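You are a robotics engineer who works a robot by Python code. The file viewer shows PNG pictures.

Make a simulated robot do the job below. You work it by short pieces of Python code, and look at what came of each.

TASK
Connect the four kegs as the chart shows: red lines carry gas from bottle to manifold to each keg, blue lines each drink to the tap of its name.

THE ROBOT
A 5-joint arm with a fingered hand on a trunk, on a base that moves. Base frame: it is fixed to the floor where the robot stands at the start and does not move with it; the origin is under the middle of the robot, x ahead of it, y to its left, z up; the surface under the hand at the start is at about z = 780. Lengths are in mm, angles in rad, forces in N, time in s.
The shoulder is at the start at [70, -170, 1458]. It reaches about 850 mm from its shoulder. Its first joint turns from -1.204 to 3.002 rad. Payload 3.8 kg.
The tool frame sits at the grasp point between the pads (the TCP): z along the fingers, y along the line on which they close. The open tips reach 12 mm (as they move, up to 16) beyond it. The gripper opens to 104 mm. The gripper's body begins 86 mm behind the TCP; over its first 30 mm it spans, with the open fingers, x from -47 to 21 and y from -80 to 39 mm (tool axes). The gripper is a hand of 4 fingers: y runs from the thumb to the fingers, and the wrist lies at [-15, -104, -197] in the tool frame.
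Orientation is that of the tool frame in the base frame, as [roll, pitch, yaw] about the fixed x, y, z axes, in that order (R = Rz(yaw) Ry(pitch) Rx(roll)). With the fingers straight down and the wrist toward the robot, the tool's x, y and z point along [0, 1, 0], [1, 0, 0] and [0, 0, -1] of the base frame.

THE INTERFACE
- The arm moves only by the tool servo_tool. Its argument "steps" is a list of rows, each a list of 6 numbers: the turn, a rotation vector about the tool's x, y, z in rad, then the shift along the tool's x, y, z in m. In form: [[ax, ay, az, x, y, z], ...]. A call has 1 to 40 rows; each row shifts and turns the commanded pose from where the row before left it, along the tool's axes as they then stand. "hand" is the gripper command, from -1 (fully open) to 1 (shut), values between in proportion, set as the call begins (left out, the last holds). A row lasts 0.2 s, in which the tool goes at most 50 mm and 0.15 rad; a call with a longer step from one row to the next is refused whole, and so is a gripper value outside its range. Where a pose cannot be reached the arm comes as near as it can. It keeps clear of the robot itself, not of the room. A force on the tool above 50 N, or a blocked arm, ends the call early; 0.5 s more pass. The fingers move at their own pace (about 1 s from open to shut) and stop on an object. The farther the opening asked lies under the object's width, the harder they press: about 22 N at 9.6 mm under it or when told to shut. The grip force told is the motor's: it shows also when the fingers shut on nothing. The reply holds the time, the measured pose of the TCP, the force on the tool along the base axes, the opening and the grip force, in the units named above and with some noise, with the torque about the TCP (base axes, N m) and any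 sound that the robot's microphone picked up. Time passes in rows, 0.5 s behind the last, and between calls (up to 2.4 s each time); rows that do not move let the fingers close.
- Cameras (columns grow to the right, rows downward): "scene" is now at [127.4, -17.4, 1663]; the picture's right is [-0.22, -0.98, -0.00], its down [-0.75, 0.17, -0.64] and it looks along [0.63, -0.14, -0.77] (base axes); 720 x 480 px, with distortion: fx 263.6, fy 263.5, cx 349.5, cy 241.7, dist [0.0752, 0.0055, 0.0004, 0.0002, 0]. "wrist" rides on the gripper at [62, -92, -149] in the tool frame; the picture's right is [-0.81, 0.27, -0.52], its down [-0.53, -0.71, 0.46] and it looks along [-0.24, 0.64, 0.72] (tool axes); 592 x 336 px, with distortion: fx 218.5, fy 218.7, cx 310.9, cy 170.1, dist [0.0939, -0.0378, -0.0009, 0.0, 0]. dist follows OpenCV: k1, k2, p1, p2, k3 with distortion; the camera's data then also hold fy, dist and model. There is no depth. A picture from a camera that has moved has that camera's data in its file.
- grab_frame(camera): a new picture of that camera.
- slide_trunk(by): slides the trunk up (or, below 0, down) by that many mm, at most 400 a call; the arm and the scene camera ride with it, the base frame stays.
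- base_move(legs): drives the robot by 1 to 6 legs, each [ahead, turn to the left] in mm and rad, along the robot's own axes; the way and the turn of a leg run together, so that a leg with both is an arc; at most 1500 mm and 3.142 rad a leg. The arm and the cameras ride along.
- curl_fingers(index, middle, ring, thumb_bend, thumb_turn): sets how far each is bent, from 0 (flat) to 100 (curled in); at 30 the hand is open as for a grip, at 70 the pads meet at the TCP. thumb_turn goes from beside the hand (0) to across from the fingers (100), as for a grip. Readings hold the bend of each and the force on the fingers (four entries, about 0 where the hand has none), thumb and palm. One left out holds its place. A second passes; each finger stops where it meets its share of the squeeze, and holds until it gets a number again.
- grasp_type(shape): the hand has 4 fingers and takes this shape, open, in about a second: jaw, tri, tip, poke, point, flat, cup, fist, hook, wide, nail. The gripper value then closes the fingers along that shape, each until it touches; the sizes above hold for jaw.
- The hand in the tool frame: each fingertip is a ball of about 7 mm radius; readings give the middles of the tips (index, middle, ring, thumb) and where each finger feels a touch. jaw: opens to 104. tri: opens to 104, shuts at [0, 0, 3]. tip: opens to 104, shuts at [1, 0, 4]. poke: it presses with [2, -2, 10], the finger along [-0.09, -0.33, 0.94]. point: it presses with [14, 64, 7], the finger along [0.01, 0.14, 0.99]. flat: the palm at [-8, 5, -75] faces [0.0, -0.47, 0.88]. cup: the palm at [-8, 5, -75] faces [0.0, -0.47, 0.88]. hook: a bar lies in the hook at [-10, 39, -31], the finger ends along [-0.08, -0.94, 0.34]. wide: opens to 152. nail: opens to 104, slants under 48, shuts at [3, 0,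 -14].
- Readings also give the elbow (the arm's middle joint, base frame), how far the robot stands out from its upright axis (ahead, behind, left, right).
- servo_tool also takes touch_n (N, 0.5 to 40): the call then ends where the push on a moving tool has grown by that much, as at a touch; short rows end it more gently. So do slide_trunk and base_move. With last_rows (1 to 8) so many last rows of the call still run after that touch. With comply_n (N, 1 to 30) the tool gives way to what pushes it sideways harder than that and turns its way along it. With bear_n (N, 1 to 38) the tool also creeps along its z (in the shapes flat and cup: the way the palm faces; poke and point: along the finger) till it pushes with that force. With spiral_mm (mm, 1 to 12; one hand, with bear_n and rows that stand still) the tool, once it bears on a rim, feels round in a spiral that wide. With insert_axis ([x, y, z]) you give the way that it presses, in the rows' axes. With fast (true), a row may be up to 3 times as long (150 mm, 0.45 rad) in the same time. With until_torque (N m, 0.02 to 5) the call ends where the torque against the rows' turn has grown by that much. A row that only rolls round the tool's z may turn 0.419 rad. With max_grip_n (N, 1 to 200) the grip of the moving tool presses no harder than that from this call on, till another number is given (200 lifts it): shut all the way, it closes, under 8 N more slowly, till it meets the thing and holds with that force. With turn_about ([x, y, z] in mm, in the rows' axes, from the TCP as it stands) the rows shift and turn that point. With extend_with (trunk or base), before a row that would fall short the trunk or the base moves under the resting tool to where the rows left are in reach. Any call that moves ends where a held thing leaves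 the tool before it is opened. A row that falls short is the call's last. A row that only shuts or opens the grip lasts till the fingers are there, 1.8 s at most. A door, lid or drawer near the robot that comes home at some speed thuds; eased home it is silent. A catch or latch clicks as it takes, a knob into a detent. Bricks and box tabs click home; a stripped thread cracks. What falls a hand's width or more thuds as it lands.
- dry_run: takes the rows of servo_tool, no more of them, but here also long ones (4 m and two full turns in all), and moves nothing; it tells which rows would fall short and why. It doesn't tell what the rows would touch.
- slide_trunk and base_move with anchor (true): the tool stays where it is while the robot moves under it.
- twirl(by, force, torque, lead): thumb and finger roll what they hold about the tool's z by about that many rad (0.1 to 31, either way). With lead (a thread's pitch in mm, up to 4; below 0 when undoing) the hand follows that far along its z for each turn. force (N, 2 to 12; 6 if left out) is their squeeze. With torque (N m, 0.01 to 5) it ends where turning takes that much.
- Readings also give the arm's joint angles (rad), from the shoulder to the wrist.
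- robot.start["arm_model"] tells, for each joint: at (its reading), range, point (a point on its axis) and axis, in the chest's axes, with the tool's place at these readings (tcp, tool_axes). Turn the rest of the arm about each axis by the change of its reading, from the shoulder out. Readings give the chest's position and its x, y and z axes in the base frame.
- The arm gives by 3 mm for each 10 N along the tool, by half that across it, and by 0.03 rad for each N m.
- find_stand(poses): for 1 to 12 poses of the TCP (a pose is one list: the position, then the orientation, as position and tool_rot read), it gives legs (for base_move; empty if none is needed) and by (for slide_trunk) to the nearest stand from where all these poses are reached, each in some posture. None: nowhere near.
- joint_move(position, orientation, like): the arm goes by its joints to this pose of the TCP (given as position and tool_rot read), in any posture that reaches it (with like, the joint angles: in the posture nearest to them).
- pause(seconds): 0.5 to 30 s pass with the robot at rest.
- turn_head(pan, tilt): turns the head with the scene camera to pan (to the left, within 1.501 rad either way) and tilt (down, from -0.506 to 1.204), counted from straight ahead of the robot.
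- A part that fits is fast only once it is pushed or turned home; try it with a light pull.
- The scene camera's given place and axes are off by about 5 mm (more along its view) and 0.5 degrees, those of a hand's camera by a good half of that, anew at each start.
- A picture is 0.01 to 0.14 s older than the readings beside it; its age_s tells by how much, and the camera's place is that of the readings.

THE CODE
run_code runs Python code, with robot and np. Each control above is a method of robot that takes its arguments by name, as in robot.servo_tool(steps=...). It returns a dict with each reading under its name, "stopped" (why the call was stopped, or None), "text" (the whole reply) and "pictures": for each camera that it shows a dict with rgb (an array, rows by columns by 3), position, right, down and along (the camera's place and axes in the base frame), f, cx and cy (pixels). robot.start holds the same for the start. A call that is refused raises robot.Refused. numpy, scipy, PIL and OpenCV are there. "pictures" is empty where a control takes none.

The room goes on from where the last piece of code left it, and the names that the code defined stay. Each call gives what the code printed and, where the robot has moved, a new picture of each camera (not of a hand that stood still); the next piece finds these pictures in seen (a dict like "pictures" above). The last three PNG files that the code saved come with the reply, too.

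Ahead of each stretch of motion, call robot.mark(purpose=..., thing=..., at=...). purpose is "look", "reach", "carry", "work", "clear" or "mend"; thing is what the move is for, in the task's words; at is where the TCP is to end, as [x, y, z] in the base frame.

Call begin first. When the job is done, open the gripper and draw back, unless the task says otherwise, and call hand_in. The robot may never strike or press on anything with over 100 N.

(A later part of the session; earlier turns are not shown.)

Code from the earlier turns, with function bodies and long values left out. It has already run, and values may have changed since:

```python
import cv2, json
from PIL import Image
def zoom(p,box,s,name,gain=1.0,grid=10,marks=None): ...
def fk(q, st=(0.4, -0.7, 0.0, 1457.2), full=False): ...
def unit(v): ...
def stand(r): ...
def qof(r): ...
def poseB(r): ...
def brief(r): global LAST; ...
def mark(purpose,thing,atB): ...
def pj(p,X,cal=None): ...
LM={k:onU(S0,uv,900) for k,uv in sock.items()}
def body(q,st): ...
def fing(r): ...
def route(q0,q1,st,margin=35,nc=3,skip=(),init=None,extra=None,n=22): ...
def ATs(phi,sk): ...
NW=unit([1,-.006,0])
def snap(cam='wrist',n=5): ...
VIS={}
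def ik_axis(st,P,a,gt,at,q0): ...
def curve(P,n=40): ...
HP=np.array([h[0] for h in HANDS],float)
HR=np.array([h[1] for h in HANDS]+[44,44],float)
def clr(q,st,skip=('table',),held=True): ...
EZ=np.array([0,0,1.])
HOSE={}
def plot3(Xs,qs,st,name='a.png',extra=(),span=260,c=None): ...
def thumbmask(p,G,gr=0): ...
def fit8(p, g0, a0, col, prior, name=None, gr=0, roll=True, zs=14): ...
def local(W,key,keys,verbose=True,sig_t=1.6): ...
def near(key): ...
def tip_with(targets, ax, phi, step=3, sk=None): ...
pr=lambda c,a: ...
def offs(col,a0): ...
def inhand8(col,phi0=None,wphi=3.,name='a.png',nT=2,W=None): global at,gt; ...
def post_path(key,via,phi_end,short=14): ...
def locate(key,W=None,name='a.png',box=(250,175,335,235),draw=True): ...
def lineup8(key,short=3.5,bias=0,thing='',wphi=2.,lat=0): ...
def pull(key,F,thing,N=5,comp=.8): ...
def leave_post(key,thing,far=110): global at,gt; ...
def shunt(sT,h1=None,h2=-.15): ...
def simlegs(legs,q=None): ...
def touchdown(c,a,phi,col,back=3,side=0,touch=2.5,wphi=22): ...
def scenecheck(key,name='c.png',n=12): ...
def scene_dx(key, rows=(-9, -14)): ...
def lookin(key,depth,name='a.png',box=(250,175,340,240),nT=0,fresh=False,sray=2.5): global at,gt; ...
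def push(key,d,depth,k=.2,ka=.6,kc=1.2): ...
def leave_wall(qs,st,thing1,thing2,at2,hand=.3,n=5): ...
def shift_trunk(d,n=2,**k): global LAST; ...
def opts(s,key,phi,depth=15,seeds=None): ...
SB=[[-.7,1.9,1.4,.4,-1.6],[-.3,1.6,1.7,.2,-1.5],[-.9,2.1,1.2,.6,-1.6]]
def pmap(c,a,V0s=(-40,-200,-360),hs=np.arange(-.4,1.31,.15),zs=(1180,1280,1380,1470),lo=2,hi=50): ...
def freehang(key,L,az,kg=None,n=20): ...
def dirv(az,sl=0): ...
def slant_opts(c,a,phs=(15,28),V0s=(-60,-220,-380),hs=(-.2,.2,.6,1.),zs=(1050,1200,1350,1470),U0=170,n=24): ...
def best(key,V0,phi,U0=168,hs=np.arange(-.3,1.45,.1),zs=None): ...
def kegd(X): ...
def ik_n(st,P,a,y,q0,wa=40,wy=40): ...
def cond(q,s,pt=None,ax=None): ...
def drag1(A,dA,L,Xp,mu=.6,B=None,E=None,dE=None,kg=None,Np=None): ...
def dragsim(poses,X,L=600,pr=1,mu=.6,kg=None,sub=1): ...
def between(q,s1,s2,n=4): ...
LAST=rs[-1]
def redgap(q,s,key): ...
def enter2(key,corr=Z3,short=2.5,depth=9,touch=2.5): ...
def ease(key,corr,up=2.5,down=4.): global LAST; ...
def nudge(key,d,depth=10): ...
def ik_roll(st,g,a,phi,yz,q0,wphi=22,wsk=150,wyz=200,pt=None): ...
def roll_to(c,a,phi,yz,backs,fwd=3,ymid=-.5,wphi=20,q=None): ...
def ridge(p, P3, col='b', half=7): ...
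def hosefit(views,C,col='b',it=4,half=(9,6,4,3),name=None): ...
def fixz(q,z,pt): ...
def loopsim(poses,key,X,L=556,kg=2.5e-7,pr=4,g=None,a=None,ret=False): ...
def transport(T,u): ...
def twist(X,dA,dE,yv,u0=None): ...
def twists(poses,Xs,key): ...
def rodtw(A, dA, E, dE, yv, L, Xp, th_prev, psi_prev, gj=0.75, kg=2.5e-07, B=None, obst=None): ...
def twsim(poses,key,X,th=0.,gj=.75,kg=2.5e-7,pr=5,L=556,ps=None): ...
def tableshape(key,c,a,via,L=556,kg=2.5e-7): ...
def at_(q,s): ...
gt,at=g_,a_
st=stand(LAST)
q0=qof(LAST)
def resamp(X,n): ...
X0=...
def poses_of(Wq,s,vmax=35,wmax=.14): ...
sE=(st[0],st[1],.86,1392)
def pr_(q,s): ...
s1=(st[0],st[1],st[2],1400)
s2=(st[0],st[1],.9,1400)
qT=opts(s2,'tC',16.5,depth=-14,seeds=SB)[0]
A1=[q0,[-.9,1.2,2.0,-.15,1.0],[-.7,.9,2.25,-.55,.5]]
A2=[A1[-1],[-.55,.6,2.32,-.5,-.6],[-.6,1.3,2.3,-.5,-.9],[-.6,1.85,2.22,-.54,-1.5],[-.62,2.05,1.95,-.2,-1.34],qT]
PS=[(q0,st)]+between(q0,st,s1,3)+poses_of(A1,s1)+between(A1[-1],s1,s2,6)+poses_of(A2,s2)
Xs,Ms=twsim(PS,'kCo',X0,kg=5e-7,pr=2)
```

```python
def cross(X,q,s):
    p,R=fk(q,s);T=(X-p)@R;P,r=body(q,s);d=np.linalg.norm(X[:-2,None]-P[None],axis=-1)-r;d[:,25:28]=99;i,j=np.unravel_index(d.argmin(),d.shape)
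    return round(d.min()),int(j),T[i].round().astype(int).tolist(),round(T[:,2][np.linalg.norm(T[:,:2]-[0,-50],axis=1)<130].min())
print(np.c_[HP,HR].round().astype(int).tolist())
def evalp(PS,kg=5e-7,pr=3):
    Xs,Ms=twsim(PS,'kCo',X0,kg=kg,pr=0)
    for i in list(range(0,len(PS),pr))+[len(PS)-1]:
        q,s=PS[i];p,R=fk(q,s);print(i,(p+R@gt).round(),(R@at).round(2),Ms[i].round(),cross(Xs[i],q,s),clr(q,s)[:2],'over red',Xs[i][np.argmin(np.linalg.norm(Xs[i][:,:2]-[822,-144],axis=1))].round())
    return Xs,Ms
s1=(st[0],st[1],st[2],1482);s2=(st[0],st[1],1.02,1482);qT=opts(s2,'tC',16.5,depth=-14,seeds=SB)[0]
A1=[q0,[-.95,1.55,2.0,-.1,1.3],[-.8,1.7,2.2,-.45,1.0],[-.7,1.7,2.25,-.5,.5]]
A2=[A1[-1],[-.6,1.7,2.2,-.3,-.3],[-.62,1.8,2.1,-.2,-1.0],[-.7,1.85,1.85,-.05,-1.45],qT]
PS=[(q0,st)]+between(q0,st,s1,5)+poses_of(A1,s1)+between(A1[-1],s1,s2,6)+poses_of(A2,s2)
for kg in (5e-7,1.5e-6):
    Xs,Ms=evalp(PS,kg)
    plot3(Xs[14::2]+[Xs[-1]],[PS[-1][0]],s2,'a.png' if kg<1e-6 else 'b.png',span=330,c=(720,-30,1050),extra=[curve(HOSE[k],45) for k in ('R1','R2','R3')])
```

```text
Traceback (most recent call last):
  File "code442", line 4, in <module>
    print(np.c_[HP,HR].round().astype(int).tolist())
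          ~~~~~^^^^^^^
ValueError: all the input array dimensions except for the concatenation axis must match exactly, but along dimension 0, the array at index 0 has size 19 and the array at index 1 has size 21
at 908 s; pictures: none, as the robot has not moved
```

```python
print([(i+9,h.round().astype(int).tolist(),r) for i,(h,r) in enumerate(zip(HP,HR))])
def evalp(PS,kg=5e-7,pr=3):
    Xs,Ms=twsim(PS,'kCo',X0,kg=kg,pr=0)
    for i in list(range(0,len(PS),pr))+[len(PS)-1]:
        q,s=PS[i];p,R=fk(q,s);print(i,(p+R@gt).round(),(R@at).round(2),Ms[i].round(),cross(Xs[i],q,s),clr(q,s)[:2],'over red',Xs[i][np.argmin(np.linalg.norm(Xs[i][:,:2]-[822,-144],axis=1))].round())
    return Xs,Ms
s1=(st[0],st[1],st[2],1482);s2=(st[0],st[1],1.02,1482);qT=opts(s2,'tC',16.5,depth=-14,seeds=SB)[0]
A1=[q0,[-.95,1.55,2.0,-.1,1.3],[-.8,1.7,2.2,-.45,1.0],[-.7,1.7,2.25,-.5,.5]]
A2=[A1[-1],[-.6,1.7,2.2,-.3,-.3],[-.62,1.8,2.1,-.2,-1.0],[-.7,1.85,1.85,-.05,-1.45],qT]
PS=[(q0,st)]+between(q0,st,s1,5)+poses_of(A1,s1)+between(A1[-1],s1,s2,6)+poses_of(A2,s2)
for kg in (5e-7,1.5e-6):
    Xs,Ms=evalp(PS,kg)
    plot3(Xs[14::2]+[Xs[-1]],[PS[-1][0]],s2,'a.png' if kg<1e-6 else 'b.png',span=330,c=(720,-30,1050),extra=[curve(HOSE[k],45) for k in ('R1','R2','R3')])
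```

```text
[(9, [-15, -104, -197], np.float64(44.0)), (10, [-15, -78, -162], np.float64(42.0)), (11, [-13, -52, -128], np.float64(36.0)), (12, [-12, -28, -98], np.float64(34.0)), (13, [-26, -5, -80], np.float64(22.0)), (14, [2, -5, -80], np.float64(22.0)), (15, [-30, 22, -58], np.float64(16.0)), (16, [6, 22, -58], np.float64(16.0)), (17, [-12, 22, -58], np.float64(16.0)), (18, [6, 32, -30], np.float64(11.0)), (19, [-11, 32, -30], np.float64(11.0)), (20, [-30, 20, -30], np.float64(14.0)), (21, [0, -45, -62], np.float64(17.0)), (22, [0, -34, -30], np.float64(11.0)), (23, [62, -92, -149], np.float64(22.0)), (24, [30, -92, -160], np.float64(12.0)), (25, [0, 14, 3], np.float64(8.0)), (26, [0, -16, 3], np.float64(11.0)), (27, [22, -2, 14], np.float64(9.0))]
0 [603. -19. 786.] [-0.99 -0.11 -0.02] [  3. -18.   6.] (30, 20, [-53, -9, -6], -35) (41, 'kegC') over red [ 846. -145. 1063.]
3 [603. -19. 900.] [-0.99 -0.11 -0.02] [ 21. -17. -23.] (36, 20, [-55, -9, 2], 2) (76, 'kegL') over red [ 845. -172. 1067.]
6 [587.   7. 989.] [-0.99 -0.14 -0.04] [ 32. -20. -10.] (39, 20, [-54, -9, 7], 6) (78, 'x1') over red [ 846. -174. 1069.]
9 [ 547.   82. 1039.] [-0.95 -0.24 -0.18] [ 39.  -8. 129.] (33, 20, [-49, 0, 8], 5) (103, 'x1') over red [ 824. -146. 1075.]
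12 [ 552.  140. 1092.] [-0.79 -0.35 -0.5 ] [ 26. -26. 112.] (36, 20, [-52, -10, 4], 4) (157, 'x1') over red [ 828. -153. 1085.]
15 [ 559.  175. 1134.] [-0.52 -0.43 -0.74] [ 16. -51. 110.] (39, 20, [-46, -19, 2], 2) (132, 'lwall') over red [ 811. -137. 1096.]
18 [ 593.  163. 1154.] [-0.32 -0.43 -0.84] [ 12. -51.  98.] (36, 20, [-45, -17, 0], 0) (148, 'lwall') over red [ 817. -143. 1102.]
21 [ 659.   68. 1154.] [-0.4  -0.36 -0.84] [ 32. -20. 106.] (34, 20, [-50, -5, 5], 3) (76, 'x1') over red [ 853. -160. 1106.]
24 [ 694.    8. 1165.] [-0.34 -0.34 -0.88] [ 31.  -9. 111.] (30, 20, [-50, -1, 3], 2) (71, 'x1') over red [ 846. -183. 1096.]
27 [ 705.   36. 1198.] [ 0.04 -0.39 -0.92] [ 18. -31.  92.] (30, 20, [-48, -7, -1], -1) (76, 'x1') over red [ 850. -167. 1133.]
30 [ 714.   52. 1216.] [ 0.43 -0.36 -0.83] [-28. -21.  -9.] (1, 11, [-22, -81, -107], -122) (79, 'x1') over red [ 808. -193. 1101.]
33 [ 726.   65. 1231.] [ 0.75 -0.27 -0.61] [-26. -23. -23.] (-1, 11, [-12, -77, -103], -135) (63, 'x1') over red [ 796. -173. 1157.]
36 [ 749.   71. 1236.] [ 0.95 -0.11 -0.3 ] [-26. -28. -36.] (-2, 11, [-6, -75, -104], -167) (38, 'x1') over red [ 803. -155. 1194.]
39 [ 823.   45. 1216.] [ 1.    0.02 -0.03] [-17. -28. -44.] (-2, 11, [4, -81, -123], -192) (24, 'x1') over red [ 831. -137. 1250.]
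41 [ 880.    6. 1203.] [ 1.   -0.01 -0.  ] [-11. -24. -43.] (-1, 11, [6, -81, -126], -181) (38, 'tapbar') over red [ 855. -125. 1292.]
0 [603. -19. 786.] [-0.99 -0.11 -0.02] [  4. -16. -12.] (29, 20, [-53, -7, -6], -24) (41, 'kegC') over red [ 849. -160. 1044.]
3 [603. -19. 900.] [-0.99 -0.11 -0.02] [ 49. -11.  10.] (48, 20, [-59, -6, 19], 16) (76, 'kegL') over red [ 848. -159. 1042.]
6 [587.   7. 989.] [-0.99 -0.14 -0.04] [ 60. -14.  38.] (53, 20, [-58, -7, 24], 19) (78, 'x1') over red [ 843. -156. 1045.]
9 [ 547.   82. 1039.] [-0.95 -0.24 -0.18] [ 64. -26. 124.] (55, 20, [-55, -11, 27], 20) (103, 'x1') over red [ 821. -151. 1048.]
12 [ 552.  140. 1092.] [-0.79 -0.35 -0.5 ] [ 69. -47. 157.] (58, 20, [-45, -18, 29], 21) (157, 'x1') over red [ 812. -153. 1053.]
15 [ 559.  175. 1134.] [-0.52 -0.43 -0.74] [ 61. -75. 139.] (55, 22, [-34, -28, 27], 19) (132, 'lwall') over red [ 814. -154. 1058.]
18 [ 593.  163. 1154.] [-0.32 -0.43 -0.84] [ 66. -75. 137.] (53, 22, [-29, -24, 26], 18) (148, 'lwall') over red [ 817. -135. 1058.]
21 [ 659.   68. 1154.] [-0.4  -0.36 -0.84] [ 93. -26. 129.] (55, 20, [-34, -7, 33], 19) (76, 'x1') over red [ 841. -159. 1057.]
24 [ 694.    8. 1165.] [-0.34 -0.34 -0.88] [ 99.  -4. 121.] (53, 20, [-33, 1, 34], 18) (71, 'x1') over red [ 851. -166. 1057.]
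27 [ 705.   36. 1198.] [ 0.04 -0.39 -0.92] [102.  -1. 185.] (48, 20, [-27, 5, 30], 13) (76, 'x1') over red [ 841. -161. 1060.]
30 [ 714.   52. 1216.] [ 0.43 -0.36 -0.83] [ 89.  59. 288.] (37, 20, [-22, 24, 20], 6) (79, 'x1') over red [ 835. -137. 1060.]
33 [ 726.   65. 1231.] [ 0.75 -0.27 -0.61] [ 27. 102. 376.] (22, 19, [-23, 40, 0], -1) (63, 'x1') over red [ 831. -136. 1057.]
36 [ 749.   71. 1236.] [ 0.95 -0.11 -0.3 ] [ 10.  94. 383.] (20, 20, [-33, 45, -7], -8) (38, 'x1') over red [ 836. -157. 1057.]
39 [ 823.   45. 1216.] [ 1.    0.02 -0.03] [ 14.  78. 324.] (23, 20, [-47, 42, -5], -6) (24, 'x1') over red [ 855. -171. 1056.]
41 [ 880.    6. 1203.] [ 1.   -0.01 -0.  ] [ 15.  75. 271.] (24, 20, [-49, 41, -4], -5) (38, 'tapbar') over red [ 821. -196. 1023.]
at 908 s; pictures: a.png, b.png
```

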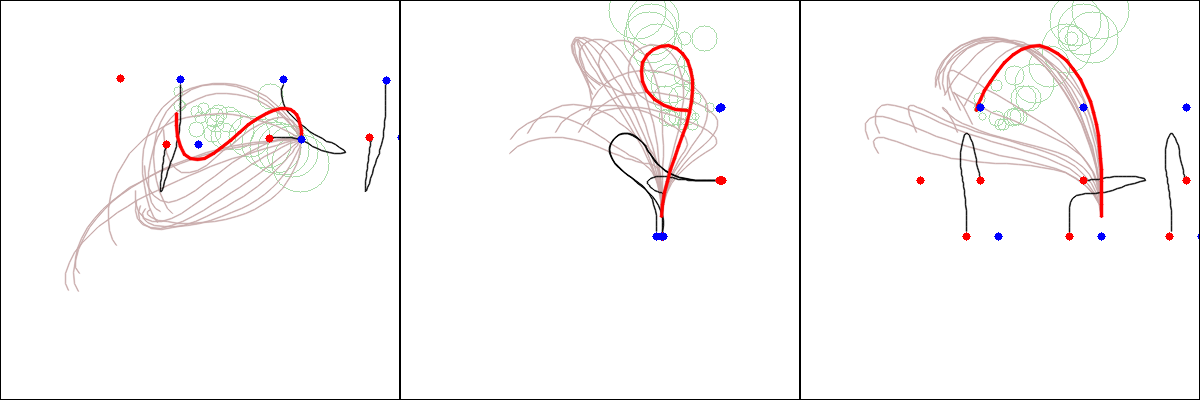

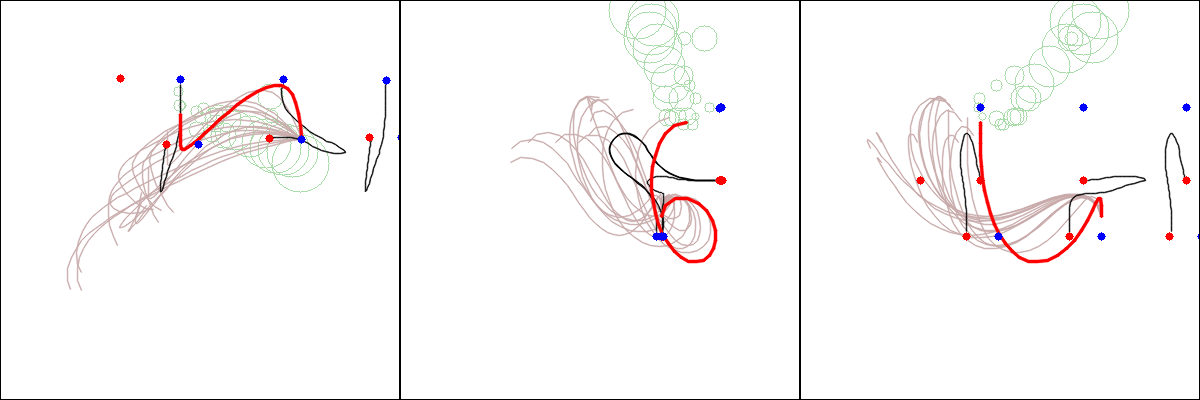

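```python
mark('carry','the blue CIDER line to the CIDER tap',poseB(LAST)[0]+EZ*190)
brief(robot.slide_trunk(by=float(1482-stand(LAST)[3])));fing(LAST)
brief(robot.turn_head(pan=-1.05,tilt=.85));fing(LAST)
inhand8('b',16.5,3,nT=0,name='b.png')
S=snap('scene',4);uv=pj(S,[760,-80,1000]);zoom(S,(uv[0]-120,uv[1]-90,uv[0]+120,uv[1]+90),5.5,'a.png',1.5,20);
```

```text
t=910.7 stop=None P=[605.6 -15.6 983.4] F=[1.  0.4 0.4] T=[ 0.03  0.02 -0.02] w=10.4 gf=9.5 q=[-1.056  1.325  1.665  0.281  1.271] st=[ 167.44  -198.894    1.437 1482.   ]
    ['touch: [[1.2, 6.3, 4.2], -, -, [1.0, -9.3, 2.4]]']
   tips [[0.8, 11.0, 4.4], [-7.9, -1.7, -59.3], [-25.5, -4.8, -66.5], [0.2, -14.4, 2.9]] forces [9.0, 0.0, 0.1, 0.0, 8.8, 0.0] bend [66.0, 100.0, 100.0, 64.0, 100.0]
t=912.1 stop=None P=[606.5 -15.5 982.6] F=[ 0.8 -0.2 -0.4] T=[-0.02 -0.   -0.02] w=10.4 gf=9.9 q=[-1.054  1.323  1.663  0.283  1.269] st=[ 167.286 -196.897    1.437 1483.7  ]
    ['touch: [[1.1, 6.1, 3.4], -, -, [1.0, -9.5, 3.1]]']
   tips [[0.8, 11.0, 4.4], [-7.9, -1.7, -59.3], [-25.5, -4.8, -66.5], [0.2, -14.4, 2.9]] forces [8.8, 0.1, 0.0, 0.1, 8.8, 0.1] bend [66.0, 100.0, 100.0, 64.0, 100.0]
   in hand [ 2.  -1.4  7. ] phi 19.0 skew 3.6 offset 2.9 ym -1.5 cost 7.3 tip px [273.  199.5] 8.8 [0.8, 11.0, 4.4] [0.2, -14.4, 2.9]
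at 912 s; pictures: scene, wrist, b.png, a.png
```

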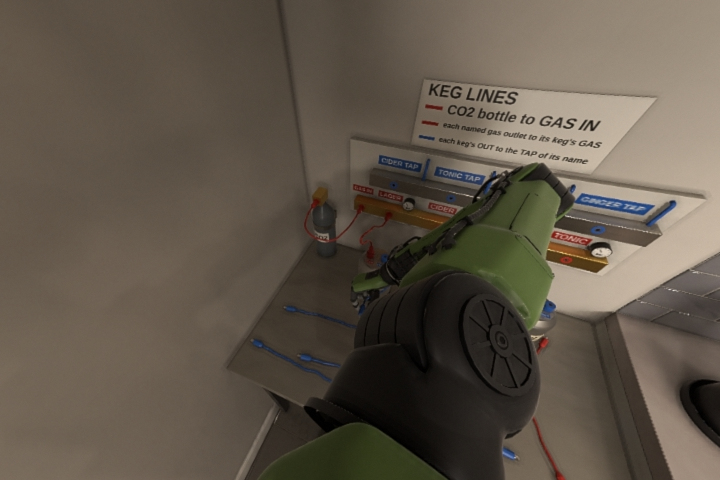

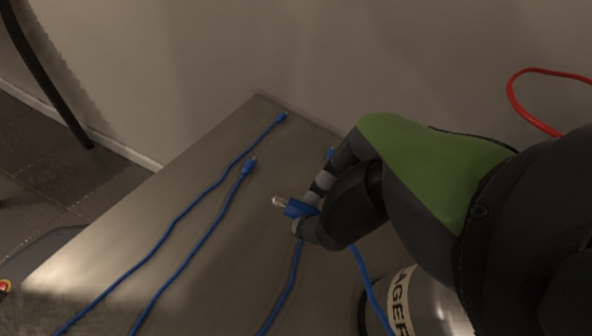

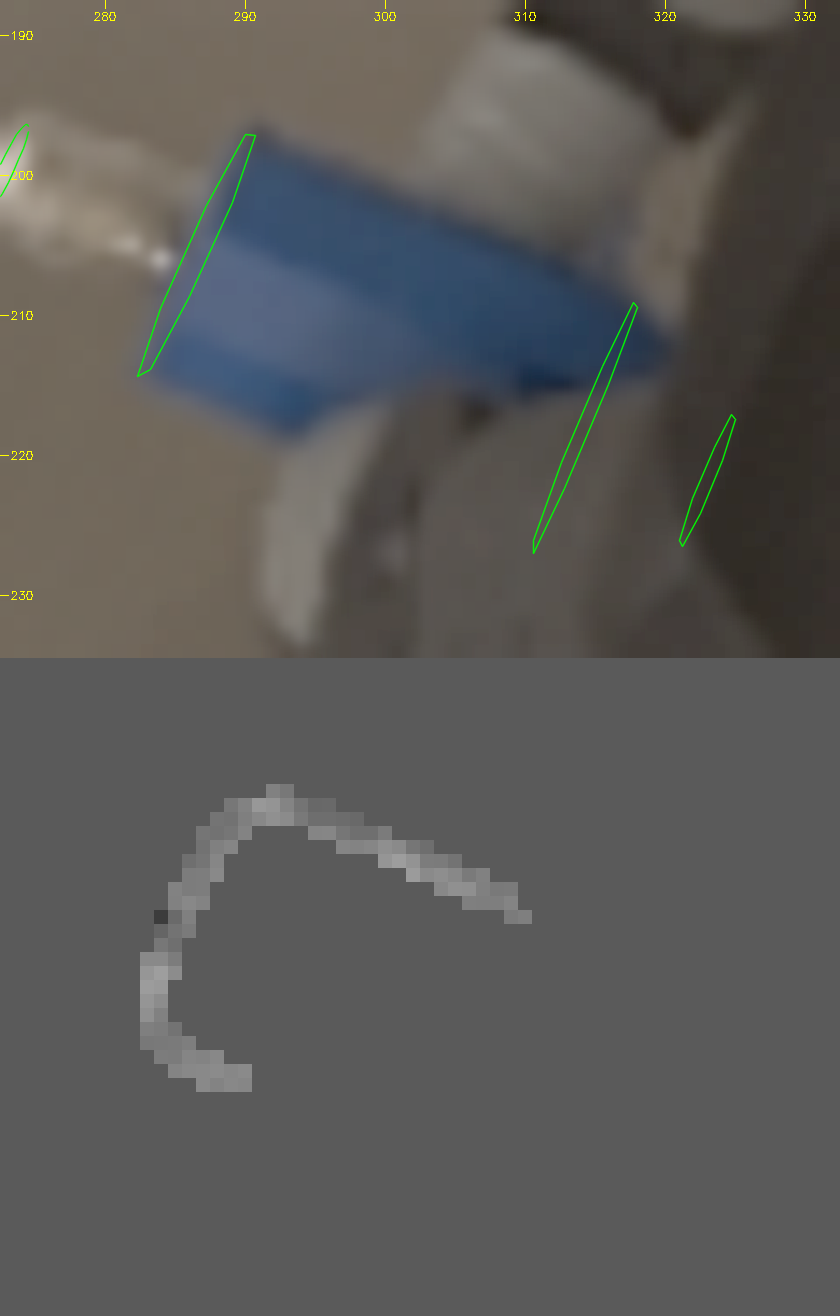

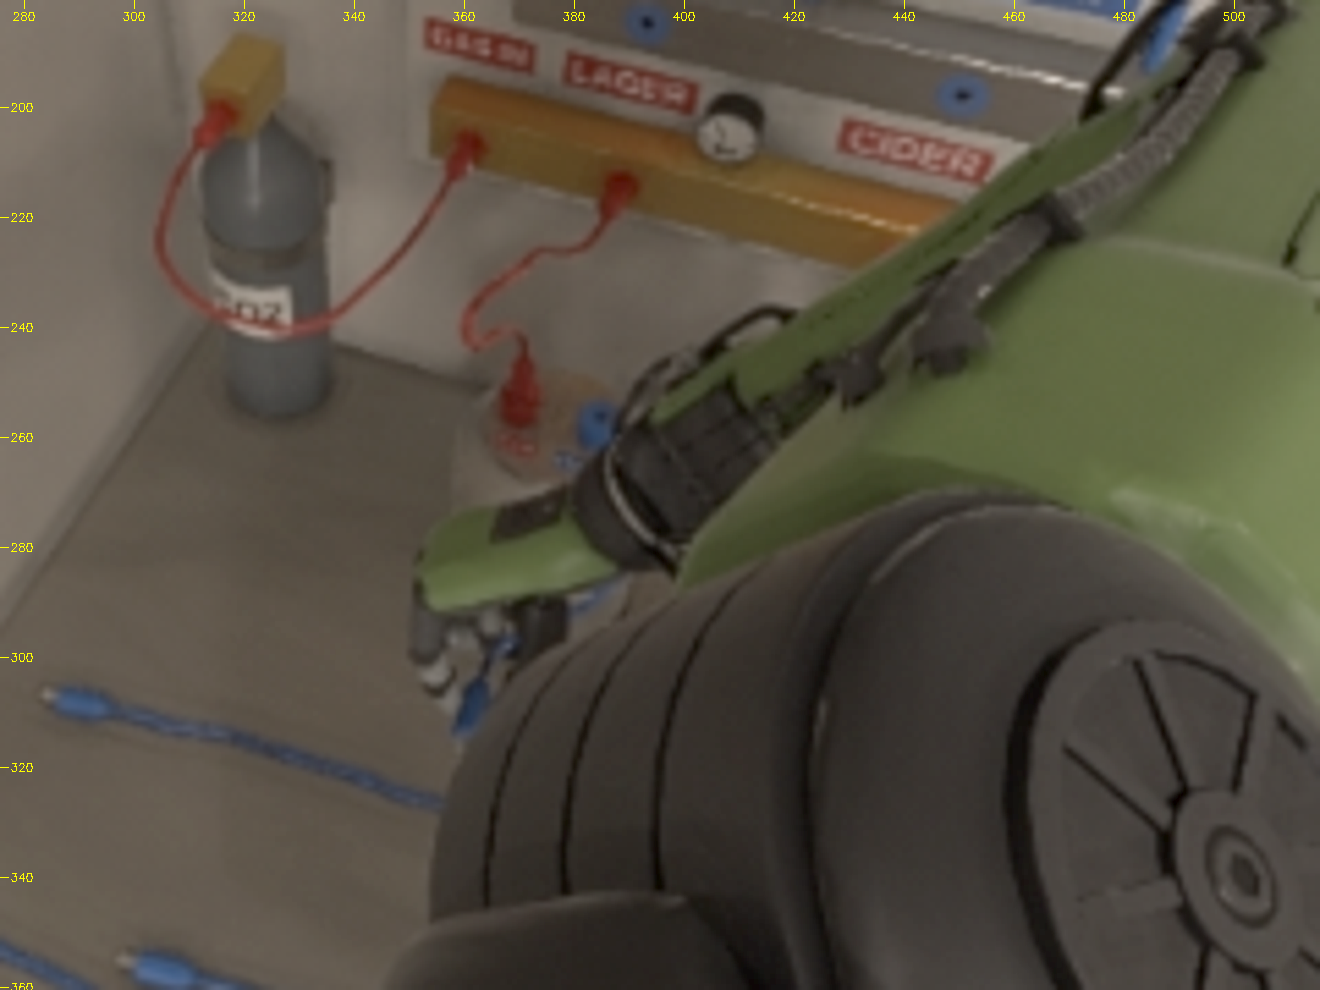

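```python
gt,at=np.array([2.2,-1.4,7.]),ATs(17.5,1.5)
stL=stand(LAST);PS0=[(q0,st)]+between(q0,st,stL,5)
cs=[];ims=[]
W=VIS['W']
im=zoom(W,(250,150,480,336),5,None,1.5,20);im2=zoom(S,(330,230,450,330),8,None,1.5,20)
for kg,col in ((2.5e-7,(255,255,0)),(5e-7,(0,255,0)),(1e-6,(255,0,255)),(2e-6,(0,255,255))):
    Xs,Ms=twsim(PS0,'kCo',X0,kg=kg,pr=0);X=Xs[-1];print(kg,Ms[-1].round(),X[:,2].min().round(),X[:8,2].max().round())
    uv=pj(W,X);ok=uv[:,0]>-900;cv2.polylines(im,[((uv[ok]-[250,150]+.5)*5).round().astype(np.int32)],False,col,1,cv2.LINE_AA)
    uv=pj(S,X);cv2.polylines(im2,[((uv-[330,230]+.5)*8).round().astype(np.int32)],False,col,1,cv2.LINE_AA)
Image.fromarray(im).save('a.png');Image.fromarray(im2).save('b.png')
```

```text
2.5e-07 [ 18. -18. -25.] 946.0 1094.0
5e-07 [ 30. -15. -29.] 908.0 1073.0
1e-06 [ 47. -10. -11.] 864.0 1055.0
2e-06 [68. -8. 25.] 825.0 1045.0
at 912 s; pictures: a.png, b.png
```

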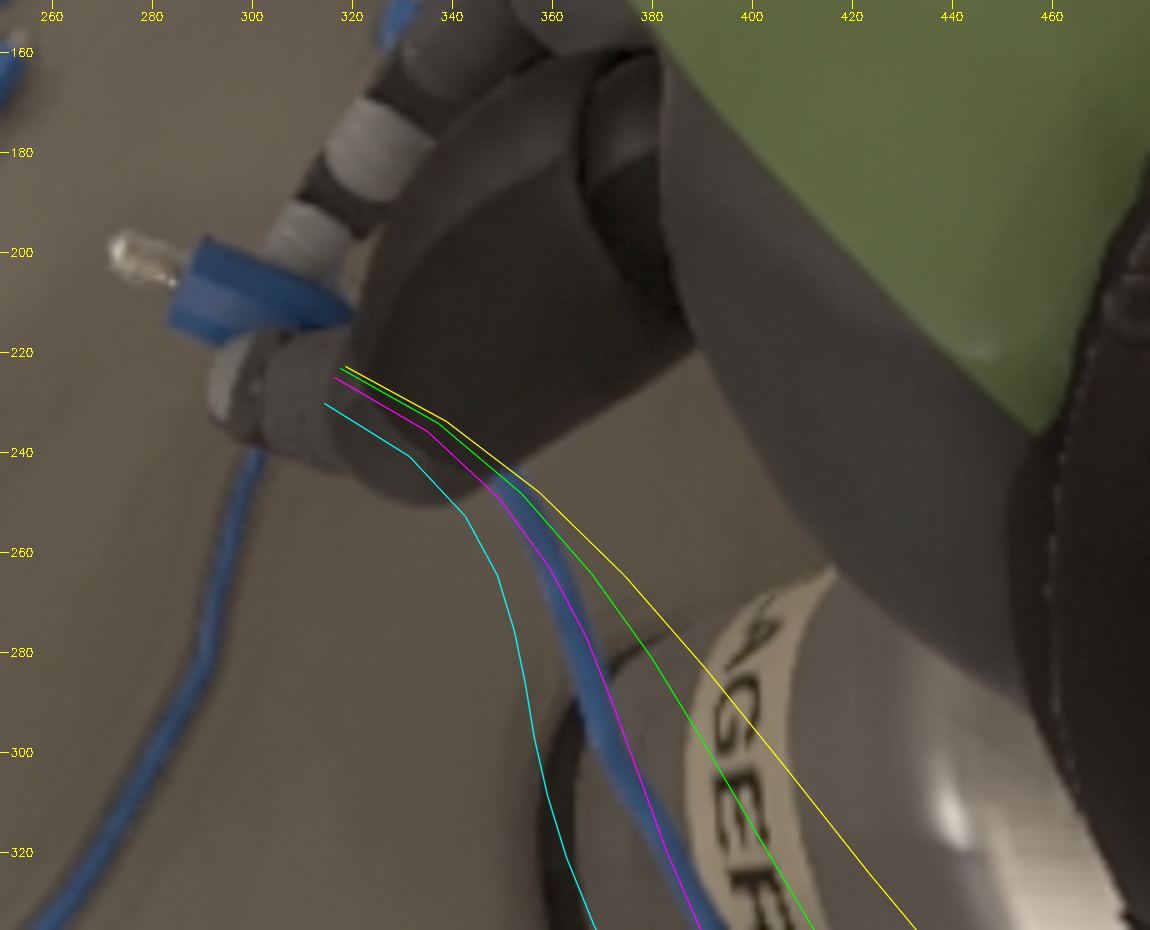

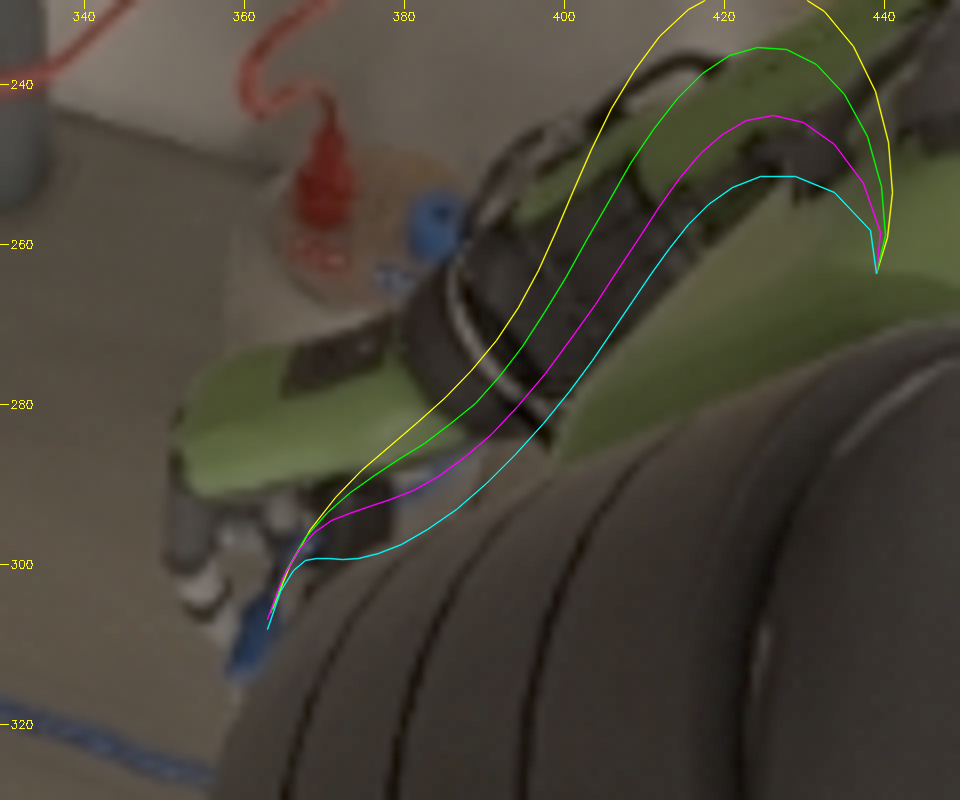

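```python
KGB=1e-6
Xs,Ms=twsim(PS0,'kCo',X0,kg=KGB,pr=0);XL,thL,psL=twsim.end
def evalp(PS,kg=KGB,pr=3,name=None,X=None,th=None,ps=None,gj=.75):
    Xs,Ms=twsim(PS,'kCo',XL if X is None else X,th=thL if th is None else th,ps=psL if ps is None else ps,kg=kg,pr=0,gj=gj)
    for i in list(range(0,len(PS),pr))+[len(PS)-1]:
        q,s=PS[i];p,R=fk(q,s);print(i,(p+R@gt).round(),(R@at).round(2),Ms[i].round(),cross(Xs[i],q,s)[:3],clr(q,s)[:2],'low',Xs[i][Xs[i][:,2].argmin()].round())
    if name: plot3(Xs[6::2]+[Xs[-1]],[PS[-1][0]],PS[-1][1],name,span=300,c=(740,-50,1060),extra=[curve(HOSE[k],45) for k in ('R1','R2','R3')])
    return Xs,Ms
q0=qof(LAST);s1=stL;s2=(s1[0],s1[1],1.02,s1[3]);qT=opts(s2,'tC',17,depth=-14,seeds=SB)[0]
A1=[q0,[-.95,1.55,2.0,-.1,1.3],[-.8,1.7,2.2,-.45,1.0],[-.7,1.7,2.25,-.5,.5]]
A2=[A1[-1],[-.6,1.7,2.2,-.3,-.3],[-.62,1.8,2.1,-.2,-1.0],[-.7,1.85,1.85,-.05,-1.45],qT]
evalp(poses_of(A1,s1)+between(A1[-1],s1,s2,6)+poses_of(A2,s2),name='a.png');print()
A1=[q0,[-1,1.4,1.95,-.05,1.25],[-.85,1.55,2.15,-.4,1.1]]
A2=[A1[-1],[-.98,1.45,2.3,-1.0,.5],[-1,1.5,2.3,-1.35,-.3],[-1,1.7,2.3,-1.4,-1.1],[-.97,1.95,2.25,-1.1,-1.45],[-.88,2.0,1.95,-.4,-1.5],qT]
evalp(poses_of(A1,s1)+between(A1[-1],s1,s2,6)+poses_of(A2,s2),name='b.png');
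```

```text
0 [587.   9. 990.] [-0.99 -0.12 -0.05] [ 49. -16.  12.] (46, 20, [-56, -9, 15]) (78, 'x1') low [773. -54. 871.]
3 [ 547.   83. 1041.] [-0.96 -0.21 -0.19] [ 54. -22. 120.] (46, 20, [-53, -10, 17]) (103, 'x1') low [721.   0. 908.]
6 [ 553.  142. 1094.] [-0.8  -0.32 -0.51] [ 52. -36. 123.] (48, 20, [-50, -15, 17]) (158, 'x1') low [771.  34. 994.]
9 [ 559.  177. 1136.] [-0.52 -0.41 -0.75] [ 43. -62. 127.] (49, 20, [-41, -24, 15]) (130, 'lwall') low [ 821. -196. 1023.]
12 [ 593.  165. 1155.] [-0.33 -0.41 -0.85] [ 45. -63. 123.] (47, 20, [-38, -21, 14]) (146, 'lwall') low [ 821. -196. 1023.]
15 [ 659.   69. 1155.] [-0.4  -0.33 -0.85] [ 70. -23. 121.] (45, 20, [-43, -7, 21]) (77, 'x1') low [ 821. -196. 1023.]
18 [ 694.    9. 1167.] [-0.34 -0.31 -0.89] [ 75.  -6. 121.] (43, 20, [-42, -1, 21]) (72, 'x1') low [ 821. -196. 1023.]
21 [ 704.   37. 1198.] [ 0.01 -0.36 -0.93] [ 75. -18. 160.] (41, 20, [-39, -3, 19]) (76, 'x1') low [ 821. -196. 1023.]
24 [ 713.   53. 1216.] [ 0.37 -0.34 -0.86] [ 77. -20. 192.] (37, 20, [-37, -1, 16]) (81, 'x1') low [ 821. -196. 1023.]
27 [ 724.   65. 1231.] [ 0.69 -0.27 -0.67] [ 44.  78. 362.] (19, 20, [-32, 27, 2]) (67, 'x1') low [ 821. -196. 1023.]
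30 [ 741.   74. 1239.] [ 0.91 -0.12 -0.4 ] [ 16.  81. 394.] (13, 20, [-37, 32, -7]) (48, 'x1') low [ 821. -196. 1023.]
33 [ 798.   59. 1224.] [ 1.    0.02 -0.09] [ 15.  68. 355.] (17, 20, [-47, 31, -7]) (20, 'x1') low [812.  -6. 999.]
36 [ 880.    6. 1203.] [ 1.   -0.   -0.03] [ 17.  64. 288.] (20, 20, [-51, 31, -5]) (38, 'tapbar') low [871. -57. 969.]
36 [ 880.    6. 1203.] [ 1.   -0.   -0.03] [ 17.  64. 288.] (20, 20, [-51, 31, -5]) (38, 'tapbar') low [871. -57. 969.]

0 [578.   1. 986.] [-0.99 -0.1  -0.05] [ 47. -13.  14.] (45, 20, [-57, -8, 15]) (91, 'x1') low [770. -53. 870.]
3 [ 543.   73. 1032.] [-0.95 -0.18 -0.25] [ 54. -22. 103.] (47, 20, [-52, -10, 18]) (118, 'x1') low [724.  -8. 904.]
6 [ 575.   94. 1073.] [-0.87 -0.17 -0.45] [ 62. -28. 124.] (47, 20, [-47, -10, 20]) (123, 'x1') low [744. -21. 925.]
9 [ 627.    4. 1073.] [-0.89  0.01 -0.45] [ 68. -21. -27.] (50, 20, [-48, -11, 22]) (68, 'x1') low [832. -82. 917.]
12 [ 650.  -91. 1060.] [-0.83  0.1  -0.55] [ 71.  17. -27.] (43, 20, [-46, 4, 22]) (104, 'x1') low [847. -83. 909.]
15 [ 661. -164. 1052.] [-0.65 -0.17 -0.74] [60. 48.  3.] (34, 20, [-41, 16, 17]) (139, 'x3') low [841. -92. 915.]
18 [ 698. -208. 1071.] [-0.43 -0.49 -0.76] [33. 70. 58.] (23, 20, [-38, 25, 6]) (90, 'x3') low [853. -93. 925.]
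21 [ 729. -231. 1101.] [-0.19 -0.78 -0.6 ] [14. 74. 88.] (17, 20, [-40, 30, -2]) (62, 'x3') low [ 844. -101.  931.]
24 [ 751. -224. 1126.] [ 0.08 -0.94 -0.33] [ 11.  69. 111.] (17, 20, [-45, 31, -5]) (69, 'x3') low [ 840. -101.  933.]
27 [ 769. -196. 1150.] [ 0.37 -0.93 -0.04] [ 13.  62. 133.] (19, 20, [-51, 30, -6]) (76, 'x2') low [ 857. -106.  934.]
30 [ 782. -152. 1174.] [ 0.61 -0.75  0.24] [ 16.  54. 161.] (23, 20, [-56, 27, -5]) (89, 'x2') low [853. -99. 938.]
33 [ 780.  -74. 1185.] [ 0.82 -0.43  0.37] [ 19.  52. 212.] (25, 20, [-58, 26, -4]) (96, 'x1') low [837. -81. 942.]
36 [ 773.    4. 1170.] [ 0.96 -0.11  0.24] [ 17.  59. 267.] (22, 20, [-54, 29, -5]) (38, 'x1') low [812. -74. 941.]
39 [ 822.   39. 1187.] [1.   0.04 0.07] [ 22.  59. 307.] (22, 20, [-53, 28, -3]) (2, 'x1') low [845. -34. 967.]
41 [ 880.    6. 1203.] [ 1.   -0.   -0.03] [ 17.  64. 288.] (20, 20, [-51, 31, -5]) (38, 'tapbar') low [871. -57. 969.]
at 912 s; pictures: a.png, b.png
```

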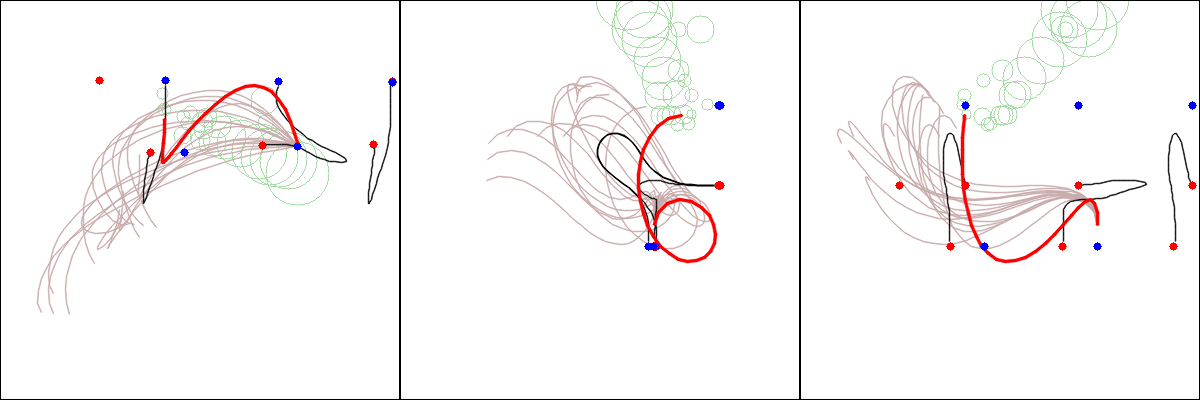

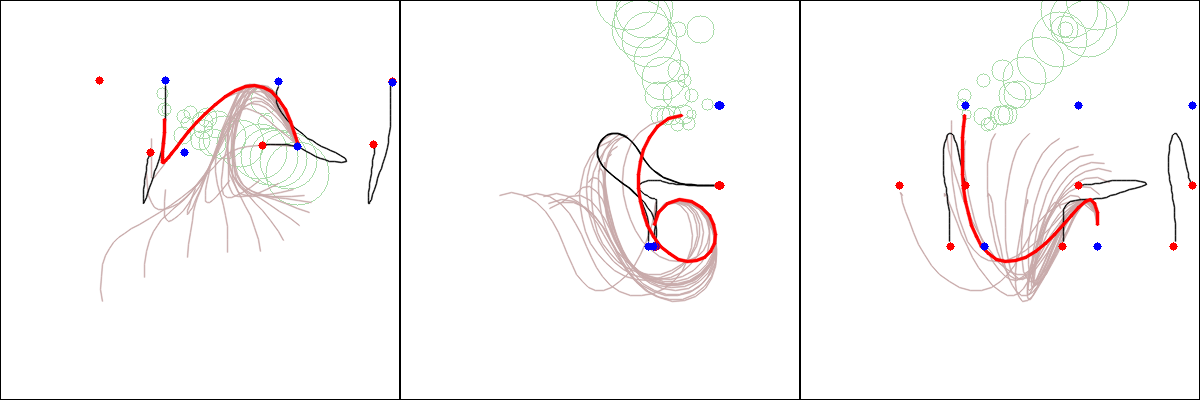

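```python
def Mproxy(q,s):
    p,R=fk(q,s);a=R@at;n=np.cross(a,EZ);return (47-55*a[2])*abs(R[:,1]@n)/np.sqrt(n@n+.02)
def exq(s,lim=46):
    def f(Q,P):
        M=np.array([Mproxy(q,s) for q in Q]);ch=np.linalg.norm(P-LM['kCo']-EZ*40,axis=1)
        return np.r_[np.maximum(0,M-lim)*4,np.maximum(0,ch-400)*.5,np.maximum(0,200-ch)*.5,np.maximum(0,P[:,1]-20)*.5]
    return f
qA=np.array([-1.02,1.5,2.0,-.1,1.3])
for s in (s1,s2): p,R=fk(qA,s);print((p+R@gt).round(),(R@at).round(2),Mproxy(qA,s))
print([clr(qA,(s1[0],s1[1],h,s1[3]))[:2] for h in (1.44,1.3,1.15,1.02)])
qN=ik_axis(s2,LM['tC']-NW*(27+60)+EZ*12,NW,gt,at,qT)[0]
B=route(qA,qN,s2,margin=45,nc=4,extra=exq(s2),init=[[-1,1.7,2.2,-.8,.9],[-1,1.8,2.3,-1.3,0],[-1,1.9,2.3,-1.4,-1.],[-.95,2,2.2,-1,-1.45]],n=30)
for q in B[::12]: p,R=fk(q,s2);print(q.round(2),(p+R@gt).round(),(R@at).round(2),R[:,1].round(2),round(Mproxy(q,s2)),clr(q,s2)[:2])
PS=poses_of([q0,qA],s1)+between(qA,s1,s2,6)+poses_of(list(B[::6])+[qN,qT],s2)
evalp(PS,name='a.png',pr=2);
```

```text
[ 539.   45. 1019.] [-0.97 -0.19 -0.15] 54.40517124344965
[ 606. -126. 1019.] [-0.96  0.22 -0.15] 54.40517124344966
[(108, 'x1'), (109, 'x1'), (119, 'x1'), (94, 'x3')]
[-1.02  1.5   2.   -0.1   1.3 ] [ 606. -126. 1019.] [-0.96  0.22 -0.15] [ 0.2   0.98 -0.01] 54 (94, 'x3')
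[-1.07  1.92  2.14  0.08  1.56] [ 516.  -90. 1079.] [-0.99 -0.09  0.1 ] [-0.12  0.99 -0.11] 41 (161, 'x3')
[-1.09  2.14  2.16 -0.17  1.04] [ 588.  -78. 1061.] [-0.73 -0.57 -0.38] [-0.55  0.8  -0.23] 65 (139, 'x1')
[-1.1   2.19  2.13 -0.58  0.16] [ 721.  -46. 1088.] [ 0.19 -0.79 -0.58] [-0.62  0.34 -0.71] 40 (62, 'x1')
[-1.09  2.14  2.09 -0.94 -0.76] [ 805.  -36. 1153.] [ 0.8  -0.6   0.05] [-0.05 -0.19 -0.98] 8 (45, 'x1')
[-1.05  2.02  2.06 -1.14 -1.52] [ 839.  -52. 1183.] [ 0.8  -0.2   0.57] [ 0.42 -0.55 -0.72] 7 (74, 'x1')
[-0.98  1.9   2.03 -1.11 -2.02] [ 850.  -64. 1178.] [0.73 0.13 0.67] [ 0.59 -0.65 -0.48] 8 (59, 'tapbar')
[-0.88  1.79  1.96 -0.88 -2.24] [ 852.  -49. 1167.] [0.76 0.25 0.6 ] [ 0.64 -0.58 -0.52] 10 (52, 'tapbar')
[-0.75  1.69  1.85 -0.48 -2.24] [ 850.  -12. 1179.] [0.84 0.22 0.5 ] [ 0.57 -0.37 -0.74] 10 (49, 'tapbar')
[-0.58  1.51  1.71 -0.04 -2.1 ] [ 849.   11. 1210.] [0.95 0.12 0.3 ] [ 0.33 -0.03 -0.94] 2 (40, 'x1')
0 [584.   7. 989.] [-0.99 -0.12 -0.07] [ 49. -15.  14.] (46, 20, [-56, -8, 15]) (82, 'x1') low [771. -53. 872.]
2 [ 539.   45. 1019.] [-0.97 -0.19 -0.15] [ 52. -16.  82.] (46, 20, [-55, -8, 17]) (108, 'x1') low [733. -25. 893.]
4 [ 569.   -9. 1019.] [-0.99 -0.05 -0.15] [53. -8. 13.] (46, 20, [-56, -6, 17]) (109, 'x1') low [776. -57. 889.]
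6 [ 592.  -66. 1019.] [-0.99  0.09 -0.15] [ 54.   7. -22.] (44, 20, [-56, 0, 17]) (117, 'x1') low [805. -70. 889.]
8 [ 606. -126. 1019.] [-0.96  0.22 -0.15] [ 56.  13. -57.] (43, 20, [-55, 2, 19]) (94, 'x3') low [ 809. -101.  883.]
10 [ 552.  -98. 1055.] [-0.98  0.18  0.09] [50.  9. -7.] (44, 20, [-59, 1, 16]) (118, 'x3') low [747. -82. 896.]
12 [ 516.  -90. 1079.] [-0.99 -0.07  0.1 ] [48.  7. 43.] (43, 20, [-60, 1, 15]) (159, 'x3') low [731. -63. 913.]
14 [ 531.  -88. 1073.] [-0.96 -0.29 -0.06] [53.  5. 46.] (44, 20, [-58, 1, 17]) (164, 'x1') low [747. -59. 915.]
16 [ 562.  -84. 1065.] [-0.85 -0.46 -0.24] [60.  3. 41.] (45, 20, [-55, 0, 20]) (150, 'x1') low [773. -59. 915.]
18 [ 596.  -76. 1061.] [-0.69 -0.6  -0.41] [68.  2. 40.] (45, 20, [-50, 1, 22]) (136, 'x1') low [793. -63. 915.]
20 [ 633.  -68. 1062.] [-0.47 -0.7  -0.54] [75.  7. 54.] (43, 20, [-45, 3, 23]) (116, 'x1') low [818. -76. 914.]
22 [ 670.  -59. 1068.] [-0.21 -0.76 -0.61] [ 77.  27. 101.] (38, 20, [-41, 11, 20]) (93, 'x1') low [807. -74. 913.]
24 [ 705.  -50. 1080.] [ 0.06 -0.79 -0.61] [ 64.  53. 171.] (31, 20, [-39, 20, 14]) (72, 'x1') low [789. -64. 917.]
26 [ 736.  -43. 1097.] [ 0.32 -0.79 -0.53] [ 43.  70. 218.] (23, 20, [-39, 26, 6]) (54, 'x1') low [783. -59. 923.]
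28 [ 764.  -38. 1115.] [ 0.54 -0.75 -0.38] [ 24.  77. 236.] (18, 20, [-40, 30, -1]) (43, 'x1') low [790. -64. 927.]
30 [ 788.  -35. 1135.] [ 0.71 -0.68 -0.17] [ 11.  75. 238.] (15, 20, [-43, 32, -6]) (44, 'x1') low [802. -71. 930.]
32 [ 807.  -36. 1154.] [ 0.81 -0.59  0.06] [  7.  70. 225.] (16, 20, [-47, 32, -9]) (45, 'x1') low [838. -93. 933.]
34 [ 822.  -40. 1170.] [ 0.84 -0.45  0.3 ] [ 11.  62. 205.] (20, 20, [-53, 30, -7]) (49, 'x1') low [ 861. -110.  934.]
36 [ 834.  -48. 1181.] [ 0.82 -0.28  0.51] [ 17.  47. 197.] (26, 20, [-61, 24, -5]) (66, 'x1') low [ 868. -116.  932.]
38 [ 844.  -58. 1184.] [ 0.77 -0.06  0.64] [ 24.  33. 177.] (32, 20, [-66, 17, -1]) (71, 'tapbar') low [ 880. -134.  928.]
40 [ 851.  -63. 1174.] [0.73 0.18 0.65] [ 34.  24. 163.] (38, 20, [-67, 11, 5]) (56, 'tapbar') low [ 882. -139.  923.]
42 [ 851.  -31. 1170.] [0.79 0.25 0.56] [ 29.  34. 190.] (34, 20, [-65, 17, 2]) (50, 'tapbar') low [ 872. -127.  925.]
44 [ 850.   -5. 1185.] [0.86 0.2  0.46] [ 17.  46. 226.] (27, 20, [-62, 24, -5]) (49, 'tapbar') low [ 870. -120.  937.]
46 [ 849.    9. 1205.] [0.93 0.14 0.35] [  8.  54. 268.] (21, 20, [-57, 28, -10]) (41, 'x1') low [865. -88. 953.]
48 [ 848.   11. 1217.] [0.97 0.08 0.21] [  0.  60. 304.] (15, 20, [-53, 29, -14]) (38, 'x1') low [860. -57. 970.]
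50 [ 841.    9. 1214.] [1.   0.03 0.06] [-12.  64. 321.] (8, 20, [-47, 29, -20]) (27, 'x1') low [850. -47. 974.]
52 [ 854.   -5. 1204.] [ 0.99 -0.01 -0.11] [ -8.  69. 307.] (8, 20, [-45, 31, -17]) (38, 'x1') low [855. -52. 972.]
54 [ 875.   -6. 1203.] [ 1.   -0.02 -0.07] [ 10.  67. 288.] (17, 20, [-49, 31, -8]) (45, 'tapbar') low [868. -60. 969.]
55 [ 880.    6. 1203.] [ 1.   -0.   -0.03] [ 17.  64. 288.] (20, 20, [-51, 31, -5]) (38, 'tapbar') low [871. -57. 969.]
at 912 s; pictures: a.png
```

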